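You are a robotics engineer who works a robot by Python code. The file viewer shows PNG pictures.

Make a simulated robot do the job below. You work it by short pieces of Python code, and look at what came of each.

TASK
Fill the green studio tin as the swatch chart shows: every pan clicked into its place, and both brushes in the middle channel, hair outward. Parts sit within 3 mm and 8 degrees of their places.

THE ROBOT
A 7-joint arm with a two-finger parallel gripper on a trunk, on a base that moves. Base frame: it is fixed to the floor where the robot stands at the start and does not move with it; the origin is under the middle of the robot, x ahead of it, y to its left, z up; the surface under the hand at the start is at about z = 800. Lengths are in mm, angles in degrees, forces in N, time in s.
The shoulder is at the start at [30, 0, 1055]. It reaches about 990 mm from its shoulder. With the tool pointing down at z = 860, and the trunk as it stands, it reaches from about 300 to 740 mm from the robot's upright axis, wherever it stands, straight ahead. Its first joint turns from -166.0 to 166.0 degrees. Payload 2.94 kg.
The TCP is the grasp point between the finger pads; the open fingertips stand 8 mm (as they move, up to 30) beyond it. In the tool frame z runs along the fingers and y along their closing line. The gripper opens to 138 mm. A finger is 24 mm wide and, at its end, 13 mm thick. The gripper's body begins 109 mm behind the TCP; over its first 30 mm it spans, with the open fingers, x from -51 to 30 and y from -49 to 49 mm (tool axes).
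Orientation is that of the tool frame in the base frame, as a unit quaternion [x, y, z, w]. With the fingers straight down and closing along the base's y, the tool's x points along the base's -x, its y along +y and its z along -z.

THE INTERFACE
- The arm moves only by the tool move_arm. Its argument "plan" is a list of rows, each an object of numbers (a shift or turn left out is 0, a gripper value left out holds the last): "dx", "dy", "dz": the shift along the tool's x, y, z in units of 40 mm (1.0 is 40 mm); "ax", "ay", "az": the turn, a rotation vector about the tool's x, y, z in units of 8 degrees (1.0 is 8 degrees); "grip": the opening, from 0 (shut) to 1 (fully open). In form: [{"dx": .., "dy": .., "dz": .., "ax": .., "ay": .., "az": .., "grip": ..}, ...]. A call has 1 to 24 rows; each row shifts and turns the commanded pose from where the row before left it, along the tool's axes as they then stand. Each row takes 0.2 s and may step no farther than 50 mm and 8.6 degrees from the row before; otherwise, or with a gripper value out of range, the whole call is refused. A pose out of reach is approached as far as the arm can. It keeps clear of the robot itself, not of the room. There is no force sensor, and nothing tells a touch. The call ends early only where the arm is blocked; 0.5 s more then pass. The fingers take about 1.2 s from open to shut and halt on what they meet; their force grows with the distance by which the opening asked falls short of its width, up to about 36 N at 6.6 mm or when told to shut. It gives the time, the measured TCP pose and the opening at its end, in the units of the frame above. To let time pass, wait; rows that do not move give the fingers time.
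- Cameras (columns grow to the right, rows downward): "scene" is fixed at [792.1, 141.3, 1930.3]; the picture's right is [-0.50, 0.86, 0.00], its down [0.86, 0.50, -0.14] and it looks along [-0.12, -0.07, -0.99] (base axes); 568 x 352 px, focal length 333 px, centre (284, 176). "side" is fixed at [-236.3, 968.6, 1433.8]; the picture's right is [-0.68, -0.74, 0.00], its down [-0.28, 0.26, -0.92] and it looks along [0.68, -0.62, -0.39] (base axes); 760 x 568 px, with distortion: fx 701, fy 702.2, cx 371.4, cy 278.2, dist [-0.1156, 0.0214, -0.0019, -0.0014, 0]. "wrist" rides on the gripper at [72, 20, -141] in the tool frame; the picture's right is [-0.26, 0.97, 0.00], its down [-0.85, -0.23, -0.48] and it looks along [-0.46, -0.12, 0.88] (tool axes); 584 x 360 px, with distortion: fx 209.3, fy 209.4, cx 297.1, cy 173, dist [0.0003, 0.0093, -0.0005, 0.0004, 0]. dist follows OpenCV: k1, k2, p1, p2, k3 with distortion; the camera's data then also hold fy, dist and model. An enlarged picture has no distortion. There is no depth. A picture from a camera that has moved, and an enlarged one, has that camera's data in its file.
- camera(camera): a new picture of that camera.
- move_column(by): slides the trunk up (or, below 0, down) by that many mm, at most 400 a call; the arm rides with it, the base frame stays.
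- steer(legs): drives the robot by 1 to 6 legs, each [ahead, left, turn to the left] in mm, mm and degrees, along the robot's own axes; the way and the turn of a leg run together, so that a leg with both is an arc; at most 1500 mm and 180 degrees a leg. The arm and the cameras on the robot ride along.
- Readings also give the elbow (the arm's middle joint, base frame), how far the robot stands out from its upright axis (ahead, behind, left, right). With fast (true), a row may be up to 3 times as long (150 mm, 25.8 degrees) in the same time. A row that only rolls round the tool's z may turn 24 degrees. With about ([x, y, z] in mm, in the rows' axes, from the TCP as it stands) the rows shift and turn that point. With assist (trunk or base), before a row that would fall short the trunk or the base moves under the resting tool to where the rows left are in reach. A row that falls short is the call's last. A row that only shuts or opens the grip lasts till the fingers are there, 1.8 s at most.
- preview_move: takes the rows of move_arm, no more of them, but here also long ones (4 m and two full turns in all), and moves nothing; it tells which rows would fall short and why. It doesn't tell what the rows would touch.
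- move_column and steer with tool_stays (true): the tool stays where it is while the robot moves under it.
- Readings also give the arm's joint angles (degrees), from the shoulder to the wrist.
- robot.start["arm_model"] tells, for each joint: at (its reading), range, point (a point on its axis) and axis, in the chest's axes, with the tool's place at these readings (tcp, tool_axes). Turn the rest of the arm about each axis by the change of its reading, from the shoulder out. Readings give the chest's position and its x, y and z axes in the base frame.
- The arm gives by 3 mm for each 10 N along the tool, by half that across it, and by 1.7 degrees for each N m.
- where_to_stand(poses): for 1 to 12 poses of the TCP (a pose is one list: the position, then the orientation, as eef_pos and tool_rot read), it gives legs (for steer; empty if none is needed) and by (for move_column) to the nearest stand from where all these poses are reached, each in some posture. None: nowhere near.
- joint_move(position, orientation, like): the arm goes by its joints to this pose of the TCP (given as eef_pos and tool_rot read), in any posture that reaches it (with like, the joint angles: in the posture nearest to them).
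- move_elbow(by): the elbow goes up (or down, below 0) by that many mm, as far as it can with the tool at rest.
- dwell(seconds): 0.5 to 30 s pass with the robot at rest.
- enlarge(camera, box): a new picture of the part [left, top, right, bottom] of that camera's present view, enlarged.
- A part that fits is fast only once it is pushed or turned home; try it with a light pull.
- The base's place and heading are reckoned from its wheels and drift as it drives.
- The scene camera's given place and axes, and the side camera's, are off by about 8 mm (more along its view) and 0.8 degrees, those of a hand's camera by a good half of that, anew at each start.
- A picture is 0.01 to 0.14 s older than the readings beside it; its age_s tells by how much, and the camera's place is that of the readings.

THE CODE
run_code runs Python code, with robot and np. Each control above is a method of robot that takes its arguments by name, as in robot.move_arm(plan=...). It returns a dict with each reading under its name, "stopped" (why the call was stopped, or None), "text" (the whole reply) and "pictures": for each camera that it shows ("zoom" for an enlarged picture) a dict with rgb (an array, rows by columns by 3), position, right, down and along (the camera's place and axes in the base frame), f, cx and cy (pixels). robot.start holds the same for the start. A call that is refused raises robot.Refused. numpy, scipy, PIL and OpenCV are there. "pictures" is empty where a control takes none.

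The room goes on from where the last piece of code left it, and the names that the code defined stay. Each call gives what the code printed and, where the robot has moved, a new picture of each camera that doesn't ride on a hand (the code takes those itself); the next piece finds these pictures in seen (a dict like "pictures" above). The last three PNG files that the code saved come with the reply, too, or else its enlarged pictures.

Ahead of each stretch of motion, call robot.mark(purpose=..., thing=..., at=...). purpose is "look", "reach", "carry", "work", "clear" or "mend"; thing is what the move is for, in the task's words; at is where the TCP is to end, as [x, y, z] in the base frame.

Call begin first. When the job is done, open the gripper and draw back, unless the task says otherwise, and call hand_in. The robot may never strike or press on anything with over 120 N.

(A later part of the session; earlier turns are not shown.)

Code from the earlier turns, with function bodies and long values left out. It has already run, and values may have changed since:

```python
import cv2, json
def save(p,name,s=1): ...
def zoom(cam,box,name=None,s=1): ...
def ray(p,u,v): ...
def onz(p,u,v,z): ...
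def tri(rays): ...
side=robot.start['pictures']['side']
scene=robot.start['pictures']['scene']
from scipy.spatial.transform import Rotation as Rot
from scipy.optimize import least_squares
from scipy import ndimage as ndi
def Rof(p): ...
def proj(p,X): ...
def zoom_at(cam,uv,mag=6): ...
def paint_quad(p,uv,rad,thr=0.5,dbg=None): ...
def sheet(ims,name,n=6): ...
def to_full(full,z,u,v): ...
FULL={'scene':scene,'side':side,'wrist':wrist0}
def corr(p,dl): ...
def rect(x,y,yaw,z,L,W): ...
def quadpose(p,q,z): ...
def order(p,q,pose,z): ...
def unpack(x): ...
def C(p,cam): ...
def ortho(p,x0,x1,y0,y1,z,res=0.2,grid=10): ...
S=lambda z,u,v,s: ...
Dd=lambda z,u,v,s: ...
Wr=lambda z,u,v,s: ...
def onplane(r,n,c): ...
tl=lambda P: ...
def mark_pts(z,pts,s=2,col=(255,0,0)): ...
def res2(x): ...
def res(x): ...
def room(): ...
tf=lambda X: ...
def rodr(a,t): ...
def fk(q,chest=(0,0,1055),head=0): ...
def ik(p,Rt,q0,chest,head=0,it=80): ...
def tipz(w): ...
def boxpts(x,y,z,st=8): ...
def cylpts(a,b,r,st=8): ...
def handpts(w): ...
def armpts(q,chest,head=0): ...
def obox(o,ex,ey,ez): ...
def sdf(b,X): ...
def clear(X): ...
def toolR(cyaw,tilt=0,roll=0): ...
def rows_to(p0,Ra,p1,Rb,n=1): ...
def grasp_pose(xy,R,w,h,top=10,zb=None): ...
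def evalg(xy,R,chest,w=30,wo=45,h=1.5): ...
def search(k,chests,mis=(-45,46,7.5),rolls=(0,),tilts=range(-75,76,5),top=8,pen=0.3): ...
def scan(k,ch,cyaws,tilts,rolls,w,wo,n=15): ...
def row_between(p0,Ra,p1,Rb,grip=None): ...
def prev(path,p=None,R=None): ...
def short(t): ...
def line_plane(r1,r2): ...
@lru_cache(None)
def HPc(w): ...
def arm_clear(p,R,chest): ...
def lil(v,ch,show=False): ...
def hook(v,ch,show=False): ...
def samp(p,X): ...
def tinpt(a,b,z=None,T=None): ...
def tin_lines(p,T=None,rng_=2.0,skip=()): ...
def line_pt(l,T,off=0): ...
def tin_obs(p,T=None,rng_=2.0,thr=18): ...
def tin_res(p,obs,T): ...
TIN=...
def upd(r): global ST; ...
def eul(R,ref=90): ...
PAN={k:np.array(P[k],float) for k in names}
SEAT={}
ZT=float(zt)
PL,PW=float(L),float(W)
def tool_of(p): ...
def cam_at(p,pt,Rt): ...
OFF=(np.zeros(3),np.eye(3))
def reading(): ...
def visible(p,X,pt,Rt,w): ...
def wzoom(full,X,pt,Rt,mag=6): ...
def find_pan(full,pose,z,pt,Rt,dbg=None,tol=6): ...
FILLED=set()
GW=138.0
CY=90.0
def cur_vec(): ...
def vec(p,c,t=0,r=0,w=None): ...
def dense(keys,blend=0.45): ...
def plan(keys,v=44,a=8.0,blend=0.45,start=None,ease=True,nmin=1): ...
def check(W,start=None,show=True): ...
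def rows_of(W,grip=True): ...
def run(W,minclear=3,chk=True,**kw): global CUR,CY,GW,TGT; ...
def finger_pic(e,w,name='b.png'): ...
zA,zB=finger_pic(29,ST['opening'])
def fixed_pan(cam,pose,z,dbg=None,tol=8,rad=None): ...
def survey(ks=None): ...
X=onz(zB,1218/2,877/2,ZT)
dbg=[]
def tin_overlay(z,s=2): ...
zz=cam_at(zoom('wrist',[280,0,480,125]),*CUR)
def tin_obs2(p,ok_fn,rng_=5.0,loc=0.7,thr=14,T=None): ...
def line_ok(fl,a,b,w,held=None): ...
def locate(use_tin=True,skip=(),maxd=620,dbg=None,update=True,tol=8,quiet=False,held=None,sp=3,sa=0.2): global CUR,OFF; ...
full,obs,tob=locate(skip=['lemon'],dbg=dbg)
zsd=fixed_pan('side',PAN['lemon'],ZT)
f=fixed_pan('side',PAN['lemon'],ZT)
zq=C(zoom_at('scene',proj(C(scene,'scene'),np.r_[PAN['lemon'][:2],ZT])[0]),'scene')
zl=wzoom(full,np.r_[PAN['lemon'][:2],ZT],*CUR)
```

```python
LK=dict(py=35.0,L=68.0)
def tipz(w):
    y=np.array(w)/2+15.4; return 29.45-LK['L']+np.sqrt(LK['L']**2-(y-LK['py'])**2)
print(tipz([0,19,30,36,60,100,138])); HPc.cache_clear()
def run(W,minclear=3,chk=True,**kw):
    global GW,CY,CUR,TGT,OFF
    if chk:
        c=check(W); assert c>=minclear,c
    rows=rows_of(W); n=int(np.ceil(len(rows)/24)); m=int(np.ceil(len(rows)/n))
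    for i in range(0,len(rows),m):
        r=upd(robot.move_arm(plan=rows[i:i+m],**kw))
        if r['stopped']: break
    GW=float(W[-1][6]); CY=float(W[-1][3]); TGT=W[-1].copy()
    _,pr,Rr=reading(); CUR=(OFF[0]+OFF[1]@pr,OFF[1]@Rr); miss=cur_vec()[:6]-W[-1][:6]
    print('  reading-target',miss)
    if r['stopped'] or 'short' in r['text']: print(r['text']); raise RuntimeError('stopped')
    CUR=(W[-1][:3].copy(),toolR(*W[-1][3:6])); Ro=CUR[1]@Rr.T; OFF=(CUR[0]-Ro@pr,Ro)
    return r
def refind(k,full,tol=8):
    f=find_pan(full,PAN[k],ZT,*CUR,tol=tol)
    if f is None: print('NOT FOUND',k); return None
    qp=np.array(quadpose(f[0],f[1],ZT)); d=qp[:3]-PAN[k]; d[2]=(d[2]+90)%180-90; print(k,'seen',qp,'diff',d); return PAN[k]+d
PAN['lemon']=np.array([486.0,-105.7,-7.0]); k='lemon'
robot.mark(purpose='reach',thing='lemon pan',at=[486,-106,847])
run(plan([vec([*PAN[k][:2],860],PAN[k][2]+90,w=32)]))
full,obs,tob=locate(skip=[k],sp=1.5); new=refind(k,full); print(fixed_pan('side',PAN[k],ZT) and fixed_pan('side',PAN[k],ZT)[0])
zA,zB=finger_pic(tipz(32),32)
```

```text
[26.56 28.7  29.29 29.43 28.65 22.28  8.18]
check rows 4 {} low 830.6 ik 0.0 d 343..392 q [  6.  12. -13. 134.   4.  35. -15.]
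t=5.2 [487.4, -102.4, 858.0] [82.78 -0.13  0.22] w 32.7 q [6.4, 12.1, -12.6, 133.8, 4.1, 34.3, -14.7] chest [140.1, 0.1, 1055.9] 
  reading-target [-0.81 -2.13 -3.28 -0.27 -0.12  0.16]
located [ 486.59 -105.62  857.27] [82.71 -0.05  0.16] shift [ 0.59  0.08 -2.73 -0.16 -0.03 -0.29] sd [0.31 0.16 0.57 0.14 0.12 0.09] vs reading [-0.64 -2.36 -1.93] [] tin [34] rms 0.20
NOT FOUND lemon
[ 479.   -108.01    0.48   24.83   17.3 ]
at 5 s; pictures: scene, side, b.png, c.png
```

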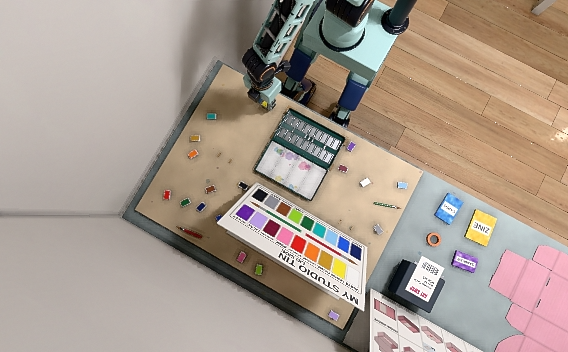

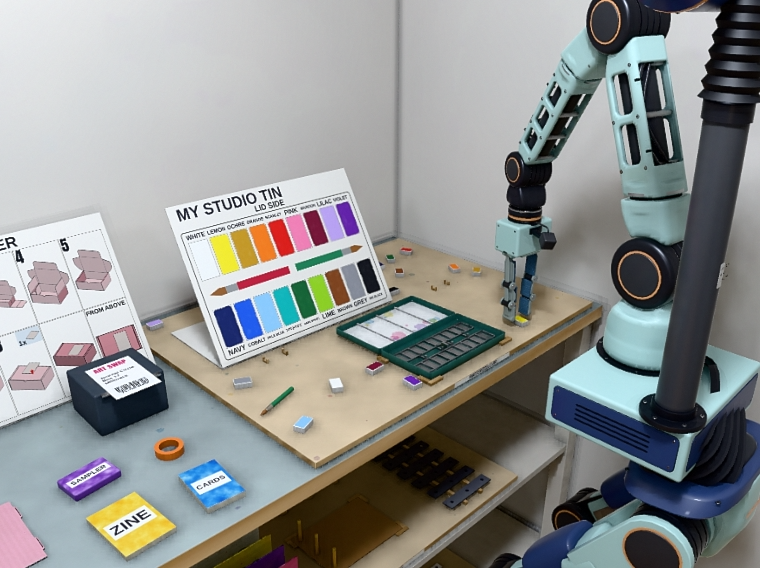

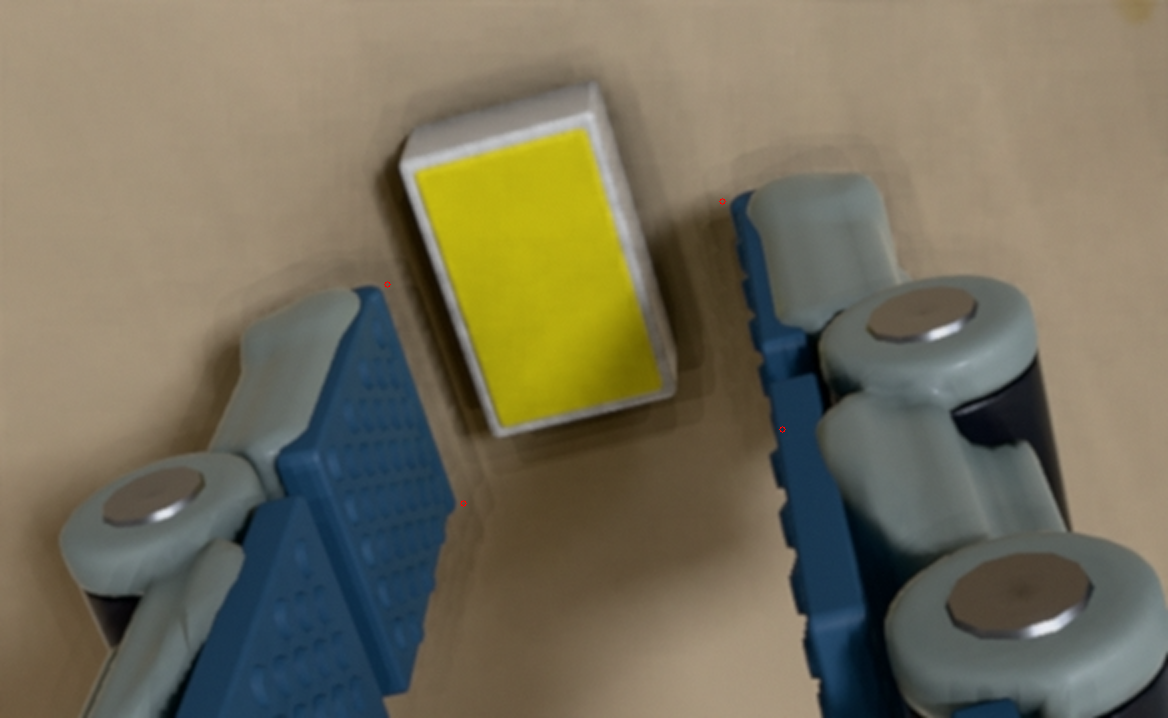

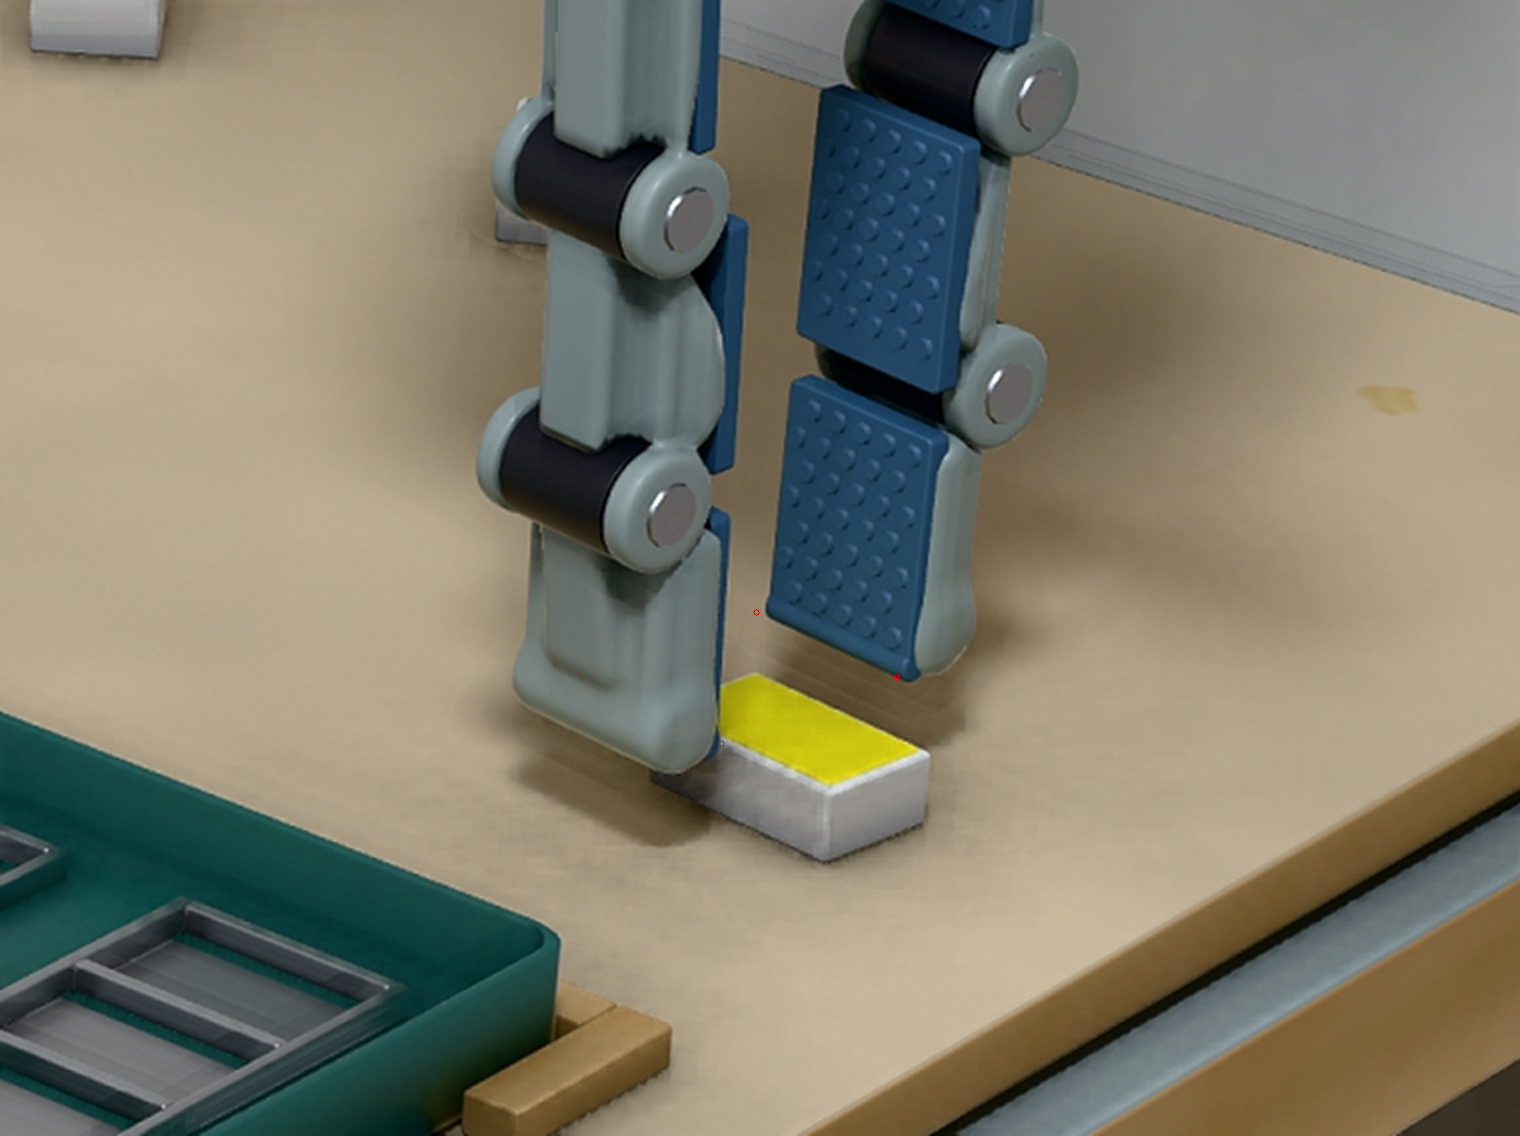

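```python
PAN['lemon']=np.array([479.5,-108,-4.0]); PAN[k]=refind(k,full)
run(plan([vec([*PAN[k][:2],852],PAN[k][2]+90),vec([*PAN[k][:2],846.6],PAN[k][2]+90)],nmin=3))
full,obs,tob=locate(skip=[k],sp=1.5); new=refind(k,full)
zA,zB=finger_pic(tipz(32),32)
```

```text
NOT FOUND lemon
Traceback (most recent call last):
  File "code31", line 3, in <module>
    run(plan([vec([*PAN[k][:2],852],PAN[k][2]+90),vec([*PAN[k][:2],846.6],PAN[k][2]+90)],nmin=3))
                    ~~~~~~^^^^
TypeError: 'NoneType' object is not subscriptable
at 5 s; pictures: 247_zoom.png
```

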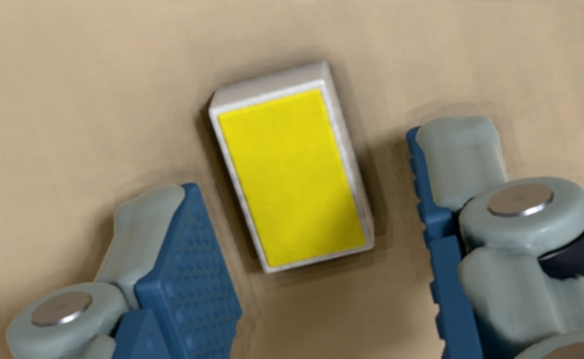

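```python
def refine_quad(p,q,k,its=2,minc=18):
    img=p['rgb'].astype(np.float32); q=np.array(q,float)
    for it in range(its):
        Ls=[]; c=q.mean(0)
        for i in range(4):
            a,b=q[i],q[(i+1)%4]; t=(b-a)/np.linalg.norm(b-a); n=np.array([-t[1],t[0]])
            if n@(a-c)<0: n=-n
            kk=min(k,0.7*abs(n@(a-c))); s_=np.linspace(-kk,kk,61); base=a+np.outer(np.linspace(.12,.88,21),b-a)
            Q=(base[:,None]+s_[None,:,None]*n).astype(np.float32); v=cv2.remap(img,Q[...,0],Q[...,1],cv2.INTER_LINEAR); E=[]
            for j in range(21):
                d=np.linalg.norm(v[j]-v[j,:6].mean(0),axis=1); thr=max(minc,0.35*d.max()); i0=np.argmax(d>thr)
                if d.max()<minc or i0<7: continue
                i1=i0
                while i1<60 and d[i1+1]>d[i1]+0.3: i1+=1
                h=d[i1]/2; m=i1
                while m>0 and d[m-1]>h: m-=1
                E.append(base[j]+n*np.interp(h,[d[m-1],d[m]],[s_[m-1],s_[m]]))
            if len(E)<7: return None
            E=np.array(E,np.float32); vx,vy,x0,y0=cv2.fitLine(E,cv2.DIST_WELSCH,max(.5,k/12),.01,.01)[:,0]; nn=np.array([-vy,vx]); Ls.append((nn,nn@[x0,y0]))
        q=np.array([np.linalg.solve(np.array([Ls[i-1][0],Ls[i][0]]),np.array([Ls[i-1][1],Ls[i][1]])) for i in range(4)])
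    return q
def chroma_pic(p):
    f=p['rgb'].astype(np.float32)+12; g=f/np.maximum(f.max(2,keepdims=True),1)**0.8*255**0.8*0.85
    return dict(p,rgb=np.clip(g,0,255).astype(np.uint8))
def quad_near(zz,M,dbg=None,white=False):
    """paint corners near the predicted 3D corners M, in M's order"""
    q0=proj(zz,M); uv=q0.mean(0); rad=int(np.abs(q0-uv).max()*1.6+12); k=2.0*zz['f']/((M.mean(0)-zz['position'])@np.array(zz['along']))
    side_=lambda q:np.linalg.norm(q-np.roll(q,-1,0),axis=1)
    for src in (zz,chroma_pic(zz),None):
        if src is None: q=q0
        else:
            try: q=paint_quad(src,uv,rad)
            except Exception: q=None
            if q is None: continue
            idx=[int(np.argmin(np.linalg.norm((q-q.mean(0))-(m-uv),axis=1))) for m in q0]
            if len(set(idx))<4: continue
            q=q[idx]
            if np.abs(side_(q)-side_(q0)).max()>1.6*k: continue
        try: q=refine_quad(zz,q,k)
        except Exception: q=None
        if q is None or np.abs(side_(q)-side_(q0)).max()>1.0*k: continue
        if dbg is not None:
            o=cv2.resize(zz['rgb'],None,fx=2,fy=2,interpolation=cv2.INTER_CUBIC); cv2.polylines(o,[np.round((q+.5)*2-.5).astype(np.int32)],True,(255,0,255),1)
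            dbg.append(cv2.resize(cv2.getRectSubPix(o,(rad*4,rad*4),tuple(map(float,q.mean(0)*2))),(240,240),interpolation=cv2.INTER_AREA))
        return q
    return None
PL,PW=27.55,16.55
def find_pan(full,pose,z,pt,Rt,dbg=None,tol=6):
    X=np.r_[pose[:2],z]; M=rect(*pose,z,PL,PW)
    ext=np.abs(proj(full,M)-proj(full,X)).max(); zz=wzoom(full,X,pt,Rt,min(6,130/ext)); q=quad_near(zz,M,dbg)
    if q is None: return None
    qp=quadpose(zz,q,z)
    if abs(qp[3]-PL)>1.6 or abs(qp[4]-PW)>1.6 or np.hypot(qp[0]-pose[0],qp[1]-pose[1])>tol: return None
    return zz,q
def fixed_pan(cam,pose,z,dbg=None):
    X=np.r_[pose[:2],z]; zz=C(zoom_at(cam,proj(C(FULL[cam],cam),X)[0]),cam); q=quad_near(zz,rect(*pose,z,PL,PW),dbg)
    if q is None: return None
    return np.array(quadpose(zz,q,z)),zz,q
PAN['lemon']=np.array([479.5,-108,-4.0]); dbg=[]
f=find_pan(full,PAN['lemon'],ZT,*CUR,dbg=dbg); print(np.array(quadpose(*f,ZT)))
for k_ in ('black','brown','grey','pblue','lilac','violet'):
    for cam in ('scene','side'):
        f=fixed_pan(cam,PAN[k_],ZT,dbg); print(k_,cam,None if f is None else f[0]-np.r_[PAN[k_],0,0])
sheet(dbg,'a.png')
```

```text
[ 480.03 -107.91   -6.76   27.75   16.66]
black scene [ 0.03 -0.05  0.07 27.81 16.74]
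black side None
brown scene [ 0.01 -0.04  0.02 27.88 16.82]
brown side [-0.06  0.02 -0.27 28.45 16.87]
grey scene [-0.11  0.2   0.35 27.64 16.24]
grey side [-0.23  0.07 -0.45 28.09 17.12]
pblue scene [ 0.2  -0.01  0.45 27.72 16.9 ]
pblue side [-0.03 -0.04 -0.   28.15 17.01]
lilac scene [   0.66    0.18 -179.89   27.48   17.99]
lilac side [ 0.09  0.26 -0.18 28.03 17.39]
violet scene [-0.28  0.08  0.44 27.18 16.58]
violet side [-0.14  0.21 -0.2  28.03 16.91]
at 5 s; pictures: a.png
```

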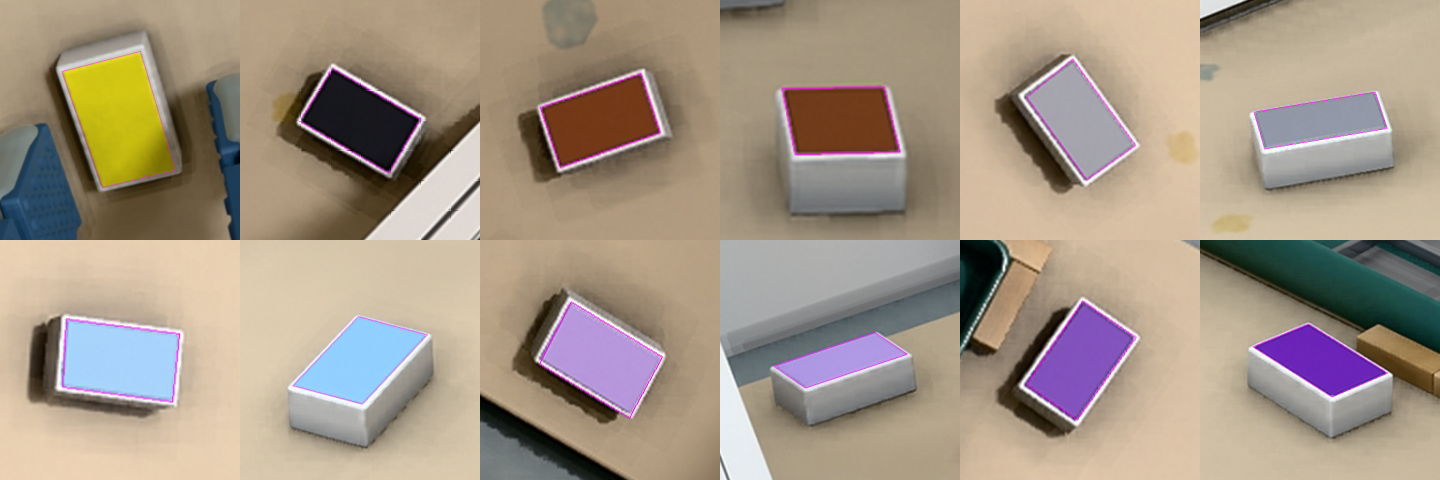

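```python
PL,PW=27.8,16.75
import inspect
def refine_quad(p,q,k,its=2,minc=16):
    img=cv2.GaussianBlur(p['rgb'].astype(np.float32),(0,0),max(0.3,k/25)); q=np.array(q,float)
    for it in range(its):
        Ls=[]; c=q.mean(0)
        for i in range(4):
            a,b=q[i],q[(i+1)%4]; t=(b-a)/np.linalg.norm(b-a); n=np.array([-t[1],t[0]])
            if n@(a-c)<0: n=-n
            kk=min(k,0.7*abs(n@(a-c))); s_=np.linspace(-kk,kk,61); base=a+np.outer(np.linspace(.12,.88,21),b-a)
            Q=(base[:,None]+s_[None,:,None]*n).astype(np.float32); v=cv2.remap(img,Q[...,0],Q[...,1],cv2.INTER_LINEAR); E=[]
            for j in range(21):
                d=np.linalg.norm(v[j]-v[j,:6].mean(0),axis=1); thr=max(minc,min(38,0.35*d.max())); i0=np.argmax(d>thr)
                if d.max()<minc or i0<7: continue
                i1=i0
                while i1<60 and d[i1+1]>d[i1]+0.3: i1+=1
                h=d[i1]/2; m=i1
                while m>0 and d[m-1]>h: m-=1
                E.append(base[j]+n*np.interp(h,[d[m-1],d[m]],[s_[m-1],s_[m]]))
            if len(E)<7: return None
            E=np.array(E,np.float32); vx,vy,x0,y0=cv2.fitLine(E,cv2.DIST_WELSCH,max(.5,k/12),.01,.01)[:,0]; nn=np.array([-vy,vx]); Ls.append((nn,nn@[x0,y0]))
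        q=np.array([np.linalg.solve(np.array([Ls[i-1][0],Ls[i][0]]),np.array([Ls[i-1][1],Ls[i][1]])) for i in range(4)])
    return q
k='lemon'; PAN[k]=refind(k,full)
run(plan([vec([*PAN[k][:2],852],PAN[k][2]+90),vec([*PAN[k][:2],846.6],PAN[k][2]+90)],nmin=3))
full,obs,tob=locate(skip=[k],sp=1.5); new=refind(k,full)
zA,zB=finger_pic(tipz(32),32)
```

```text
lemon seen [ 480.03 -107.91   -6.75   27.75   16.66] diff [ 0.53  0.09 -2.75]
check rows 3 {} low 817.2 ik 0.0 d 334..340 q [  8.  13. -12. 135.   5.  32. -17.]
t=6.2 [481.2, -106.9, 848.4] [83.23  0.24 -0.1 ] w 32.7 q [7.7, 13.1, -12.4, 134.9, 5.2, 32.6, -17.4] chest [141.6, 1.4, 1053.9] 
  reading-target [ 0.34  0.32  0.84  0.    0.2  -0.3 ]
located [ 479.79 -108.32  847.53] [83.26  0.14 -0.15] shift [-0.23 -0.41  0.93  0.16  0.13  0.01] sd [0.28 0.19 0.54 0.14 0.14 0.09] vs reading [-1.23 -3.07 -1.83] [] tin [32] rms 0.23
lemon seen [ 479.96 -107.86   -6.85   27.82   16.63] diff [-0.07  0.06 -0.09]
at 6 s; pictures: scene, side, b.png, c.png
```

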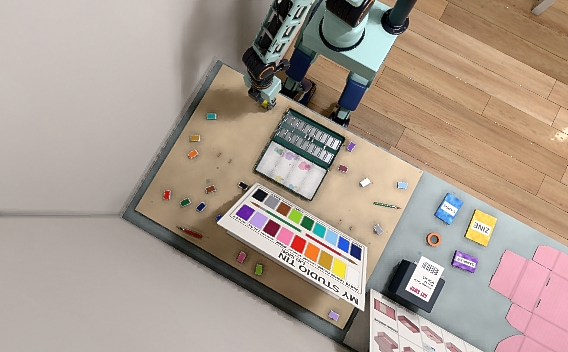

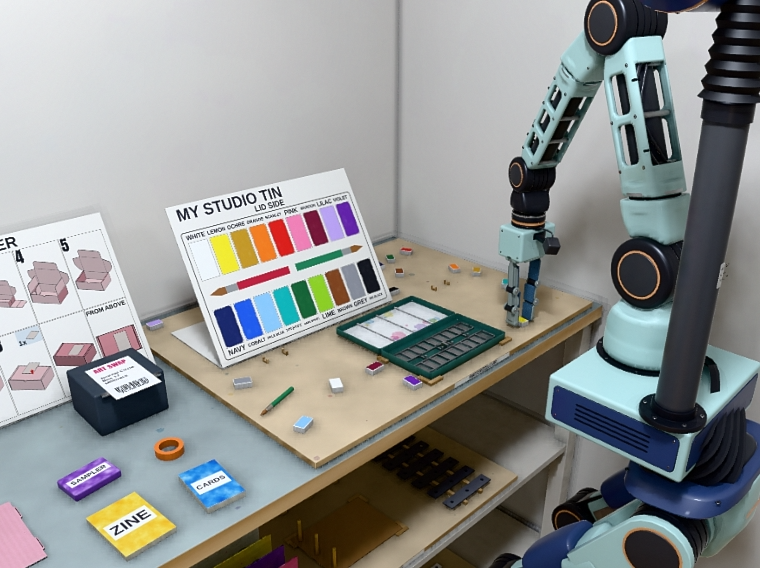

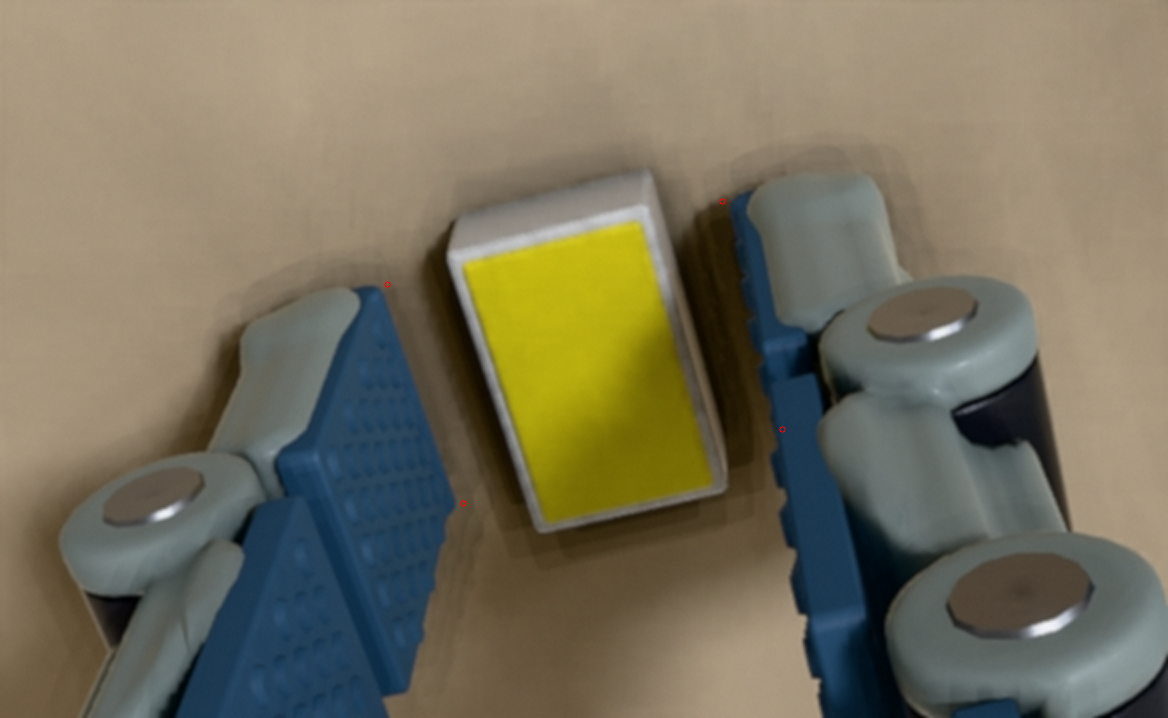

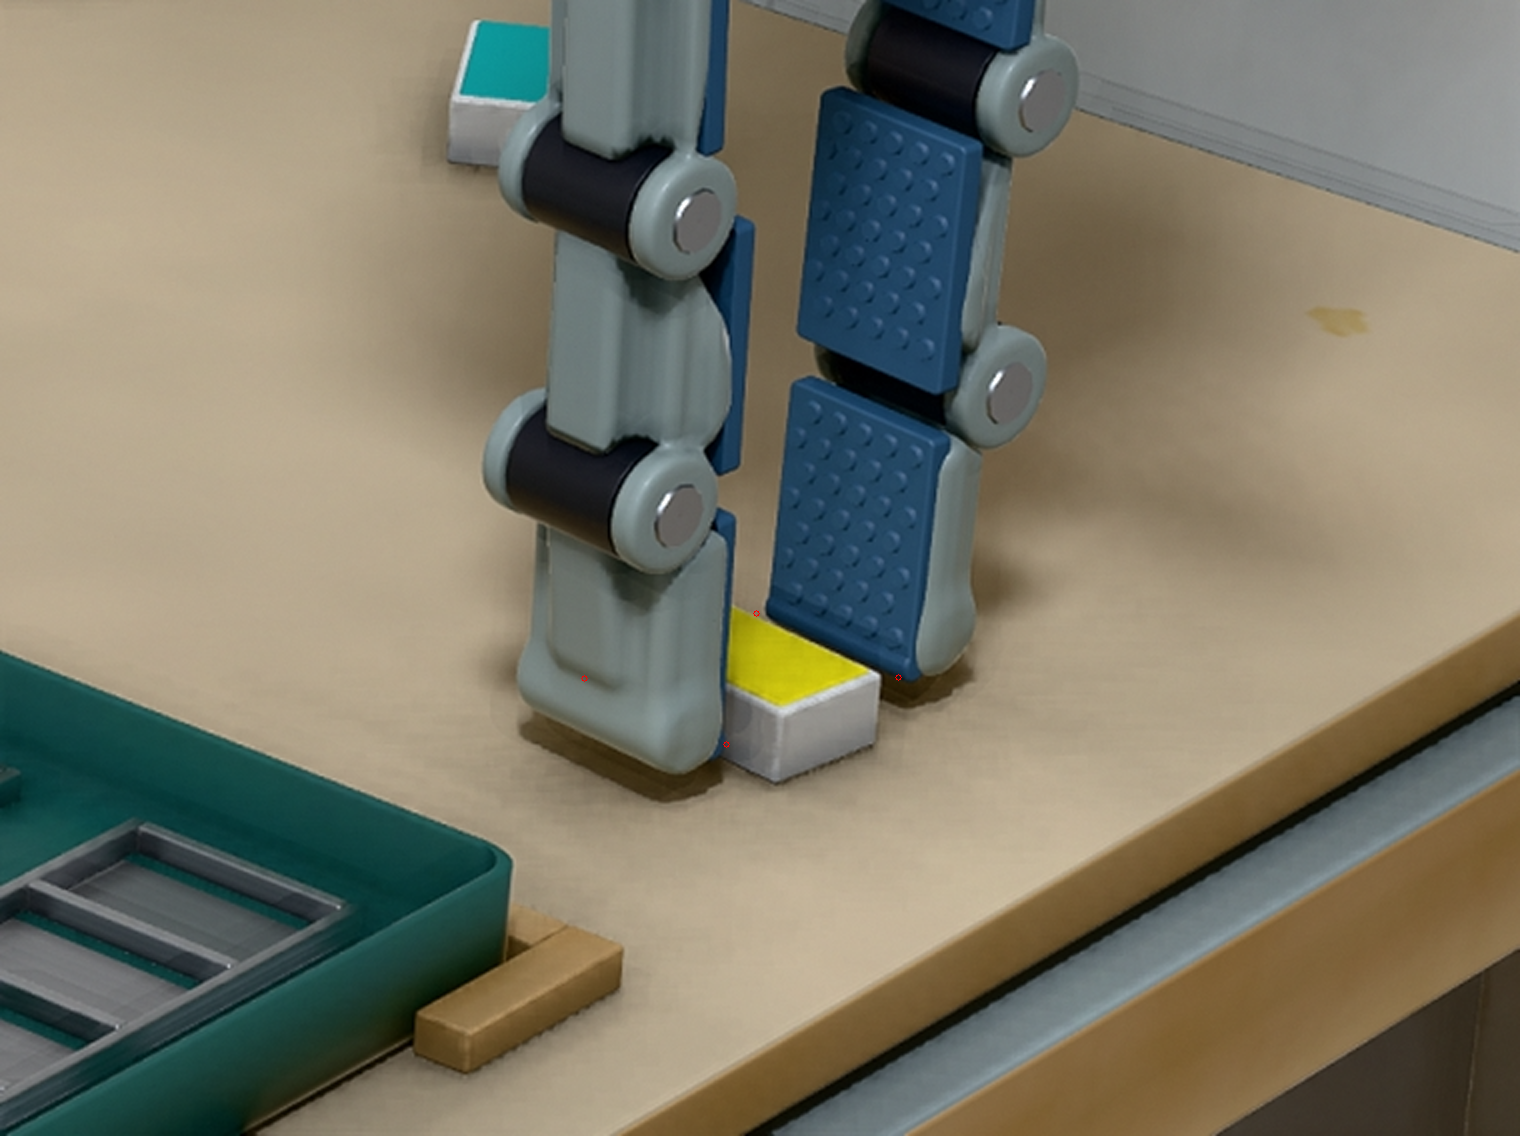

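```python
LID='white lemon ochre orange scarlet pink maroon lilac violet'.split(); FRONT='navy cobalt pblue turq dgreen lime brown grey black'.split()
SLOT={k:(1,8-i) for i,k in enumerate(LID)}; SLOT.update({k:(-1,8-i) for i,k in enumerate(FRONT)})
def well(k,z=None): r,j=SLOT[k]; return tinpt(r*TIN['row'],(j-4)*TIN['pitch'],z)
def grip(w):
    global GW
    r=upd(robot.move_arm(plan=[{'grip':w/138.0}])); GW=float(w); return r
def pan_frame(pose,z): return np.r_[pose[:2],z],rodr([0,0,1],np.radians(pose[2]))
def inhand(guess,dbg=None,sz=0.6,sa=1.0):
    """pose (top centre, axes) of the held pan in the tool frame"""
    full=cam_at(reading()[0],*CUR); c0,Rp0=guess; loc=rect(0,0,0,0,PL,PW)
    M=(loc@Rp0.T+c0)@CUR[1].T+CUR[0]; zz=wzoom(full,M.mean(0),*CUR); q=quad_near(zz,M,dbg)
    if q is None: print('held pan not found'); save(zz,'c.png',2); return None
    def ps(x): return c0+x[:3],Rp0@Rot.from_rotvec(np.radians(x[3:])).as_matrix()
    def f(x):
        c,Rp=ps(x); return np.r_[((proj(zz,(loc@Rp.T+c)@CUR[1].T+CUR[0])-q)/0.7).ravel(),(Rp0.T@x[:3])/[4,4,sz],x[3:]/[sa,sa,10]]
    s_=least_squares(f,np.zeros(6)); print('in hand',ps(s_.x)[0],'change',s_.x,'res %.2f'%np.sqrt(np.mean(s_.fun[:8]**2)))
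    return ps(s_.x)
robot.mark(purpose='carry',thing='lemon pan',at=list(well('lemon',848)))
c,Rp=pan_frame(PAN[k],ZT); HG=(CUR[1].T@(c-CUR[0]),CUR[1].T@Rp); print(HG[0])
grip(0)
dbg=[]; H=inhand(HG,dbg); zA,zB=finger_pic(tipz(19),19)
```

```text
[-0.25  0.37 25.31]
t=6.9 [481.2, -106.9, 848.4] [83.23  0.24 -0.1 ] w 19.2 q [7.7, 13.1, -12.4, 134.9, 5.2, 32.6, -17.4] chest [141.5, 1.4, 1053.9] 
in hand [-1.3  -0.94 27.72] change [-1.06 -1.31  2.41  1.81 -1.51 -0.08] res 3.68
at 7 s; pictures: scene, side, b.png, c.png
```

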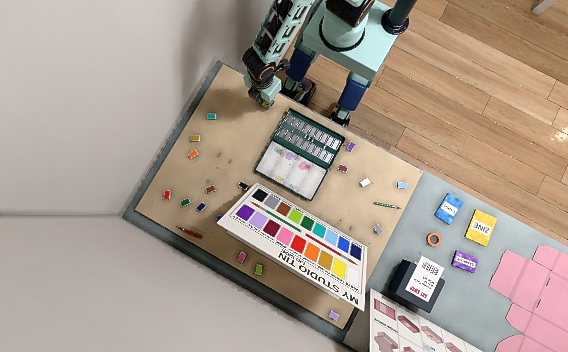

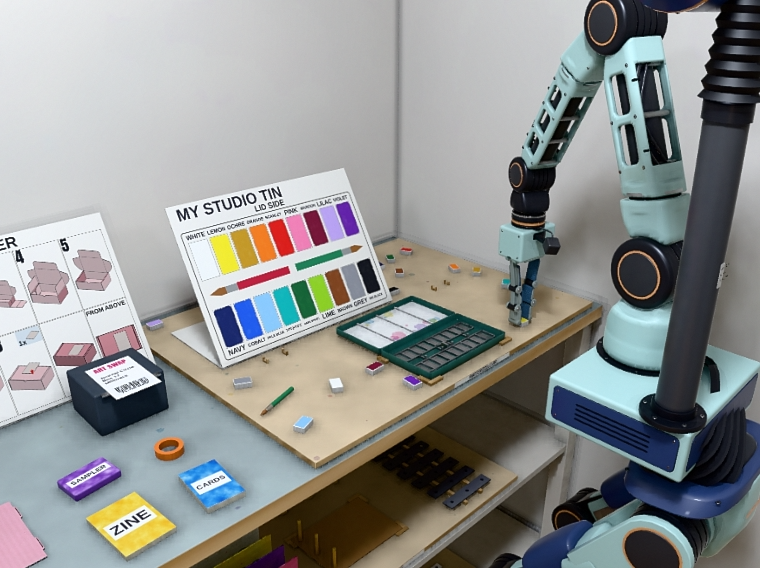

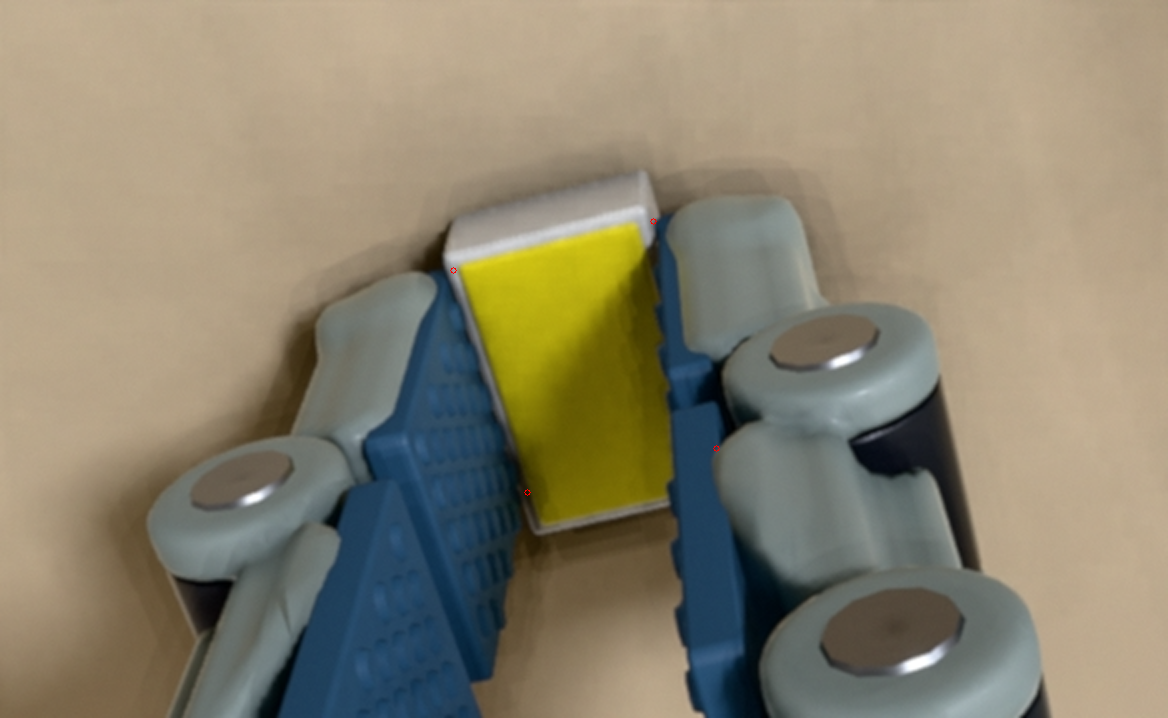

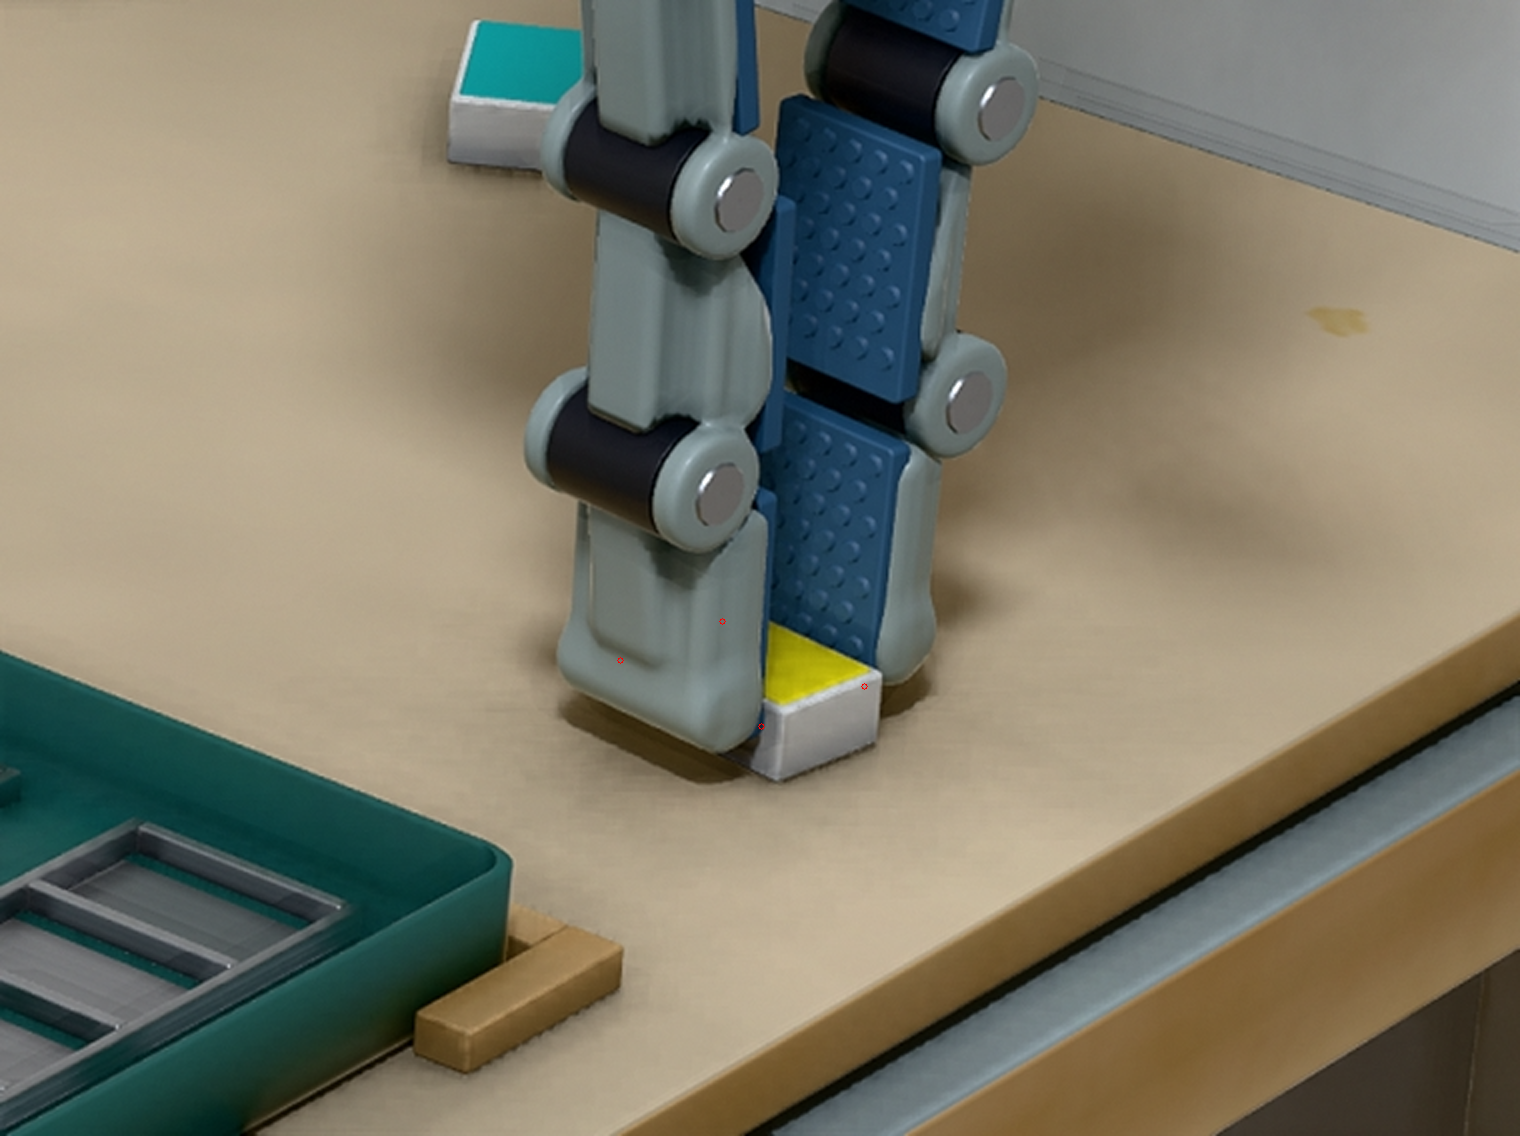

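```python
def edge_pts(p,q,k,sides,minc=16,span=(.1,.9)):
    img=cv2.GaussianBlur(p['rgb'].astype(np.float32),(0,0),max(0.3,k/25)); c=q.mean(0); out=[]
    for i in sides:
        a,b=q[i],q[(i+1)%4]; t=(b-a)/np.linalg.norm(b-a); n=np.array([-t[1],t[0]])
        if n@(a-c)<0: n=-n
        kk=min(k,0.8*abs(n@(a-c))); s_=np.linspace(-kk,kk,61); base=a+np.outer(np.linspace(*span,21),b-a)
        Q=(base[:,None]+s_[None,:,None]*n).astype(np.float32); v=cv2.remap(img,Q[...,0],Q[...,1],cv2.INTER_LINEAR)
        for j in range(21):
            d=np.linalg.norm(v[j]-v[j,:6].mean(0),axis=1); thr=max(minc,min(38,0.35*d.max())); i0=np.argmax(d>thr)
            if d.max()<minc or i0<7: continue
            i1=i0
            while i1<60 and d[i1+1]>d[i1]+0.3: i1+=1
            h=d[i1]/2; m=i1
            while m>0 and d[m-1]>h: m-=1
            out.append((i,base[j]+n*np.interp(h,[d[m-1],d[m]],[s_[m-1],s_[m]])))
    return out
def edge_res(q,E):
    r=[]
    for i,uv in E:
        a,b=q[i],q[(i+1)%4]; t=(b-a)/np.linalg.norm(b-a); r.append((uv-a)@[-t[1],t[0]])
    return np.array(r)
def draw_fit(zz,q,E,s=2):
    o=cv2.resize(zz['rgb'],None,fx=s,fy=s,interpolation=cv2.INTER_CUBIC); cv2.polylines(o,[np.round((q+.5)*s-.5).astype(np.int32)],True,(255,0,255),1)
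    for i,uv in E: cv2.circle(o,tuple(int(round(x)) for x in (uv+.5)*s-.5),1,(0,255,0),-1)
    return o
def inhand(guess,sz=0.4,sa=0.7,dims=None,ks=(3.0,1.6,1.3),quiet=False,name='b.png'):
    full=cam_at(reading()[0],*CUR); c0,Rp0=guess; loc=rect(0,0,0,0,*(dims or (PL,PW)))
    def ps(x): return c0+x[:3],Rp0@Rot.from_rotvec(np.radians(x[3:])).as_matrix()
    def Mw(x): c,Rp=ps(x); return (loc@Rp.T+c)@CUR[1].T+CUR[0]
    x=np.zeros(6); zz=wzoom(full,Mw(x).mean(0),*CUR); sc=zz['f']/((Mw(x).mean(0)-zz['position'])@zz['along'])
    sides=[i for i in range(4) if (Rp0@((loc[i]+loc[(i+1)%4])/np.linalg.norm(loc[i]+loc[(i+1)%4])))[1]<0.8]
    for kk in ks:
        E=edge_pts(zz,proj(zz,Mw(x)),kk*sc,sides)
        f=lambda x:np.r_[edge_res(proj(zz,Mw(x)),E)/(0.15*sc)/2,(Rp0.T@x[:3])/[5,5,sz],x[3:]/[sa,sa,15]]
        s_=least_squares(f,x,loss='cauchy',f_scale=0.7); x=s_.x
    r=edge_res(proj(zz,Mw(x)),E)/sc; ok=np.abs(r)<0.25
    if not quiet: print('in hand',ps(x)[0],'change',x,'inliers',[int(sum(o for (i,_),o in zip(E,ok) if i==s)) for s in sides])
    if name: save(draw_fit(zz,proj(zz,Mw(x)),E),name)
    return ps(x)
H=inhand(HG)
def held_box(H):
    c=CUR[0]+CUR[1]@H[0]; Rp=CUR[1]@H[1]; return (c-5*Rp[:,2],Rp.T,np.array([15,9.5,5]))
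def tool_for(H,c,yaw,cref):
    """tool vec that puts the held pan's top centre at c, level, at yaw (or yaw+180), closing azimuth nearest cref"""
    best=None
    for a in (0,180):
        R=rodr([0,0,1],np.radians(yaw+a))@H[1].T; e=eul(R,cref)
        if best is None or abs(e[0]-cref)<abs(best[3]-cref): best=np.r_[np.array(c)-R@H[0],e,np.nan]
    return best
def pan_err(k,H):
    c=CUR[0]+CUR[1]@H[0]; Rp=CUR[1]@H[1]; d=c-well(k); yaw=(np.degrees(np.arctan2(Rp[1,0],Rp[0,0]))-TIN['yaw']+90)%180-90
    bot=c-10*Rp[:,2]-well(k); e=np.r_[bot,yaw,np.degrees(Rp[:2,2])]; print(k,'pan bottom rel. well (x,y,z,yaw,lean x,y)',e); return e
RZ=TIN['z']
tg=tool_for(H,well(k,RZ+10+3.0),TIN['yaw'],90); print(tg)
up=cur_vec(); up[2]=885; ab=tg.copy(); ab[2]=890
run(plan([up,ab,tg]))
H=inhand(H); full,obs,tob=locate(skip=[k],sp=1.5,held=held_box(H)); e=pan_err(k,H)
def look_well(k,name='a.png',mag=5):
    full=cam_at(reading()[0],*CUR); z=wzoom(full,well(k),*CUR,mag); save(tin_overlay(z),name)
    zs_=C(zoom_at('side',proj(C(side,'side'),well(k))[0],10),'side'); save(tin_overlay(zs_,1.5),'c.png')
look_well(k)
```

```text
in hand [-0.22  0.11 25.29] change [ 0.03 -0.26 -0.02  0.03 -0.06  0.11] inliers [21, 20, 16]
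[538.47 148.33 857.2   91.07   0.2   -0.11    nan]
check rows 9 {} low 830.6 ik 0.0 d 337..408 q [-20.  19.   2. 122.  -1.  39.  22.]
t=9.3 [537.7, 151.0, 856.1] [90.92 -0.23  0.12] w 19.2 q [-20.4, 19.5, 2.0, 122.2, -1.3, 38.2, 22.5] chest [141.5, 1.5, 1053.9] 
  reading-target [-2.16  1.18 -2.43 -0.03 -0.45  0.08]
in hand [-0.24  0.11 25.3 ] change [-0.02 -0.    0.01 -0.02  0.02 -0.28] inliers [21, 19, 17]
located [537.55 151.11 855.66] [90.97  0.11  0.01] shift [-0.92  2.77 -1.54 -0.12 -0.1  -0.1 ] sd [0.11 0.09 0.16 0.07 0.13 0.03] vs reading [ 0.13 -1.49 -1.35] ['maroon', 'violet'] tin [40] rms 0.72
lemon pan bottom rel. well (x,y,z,yaw,lean x,y) [-0.85  2.69  1.45 -0.38 -0.08  0.15]
at 9 s; pictures: scene, side, b.png, a.png, c.png
```

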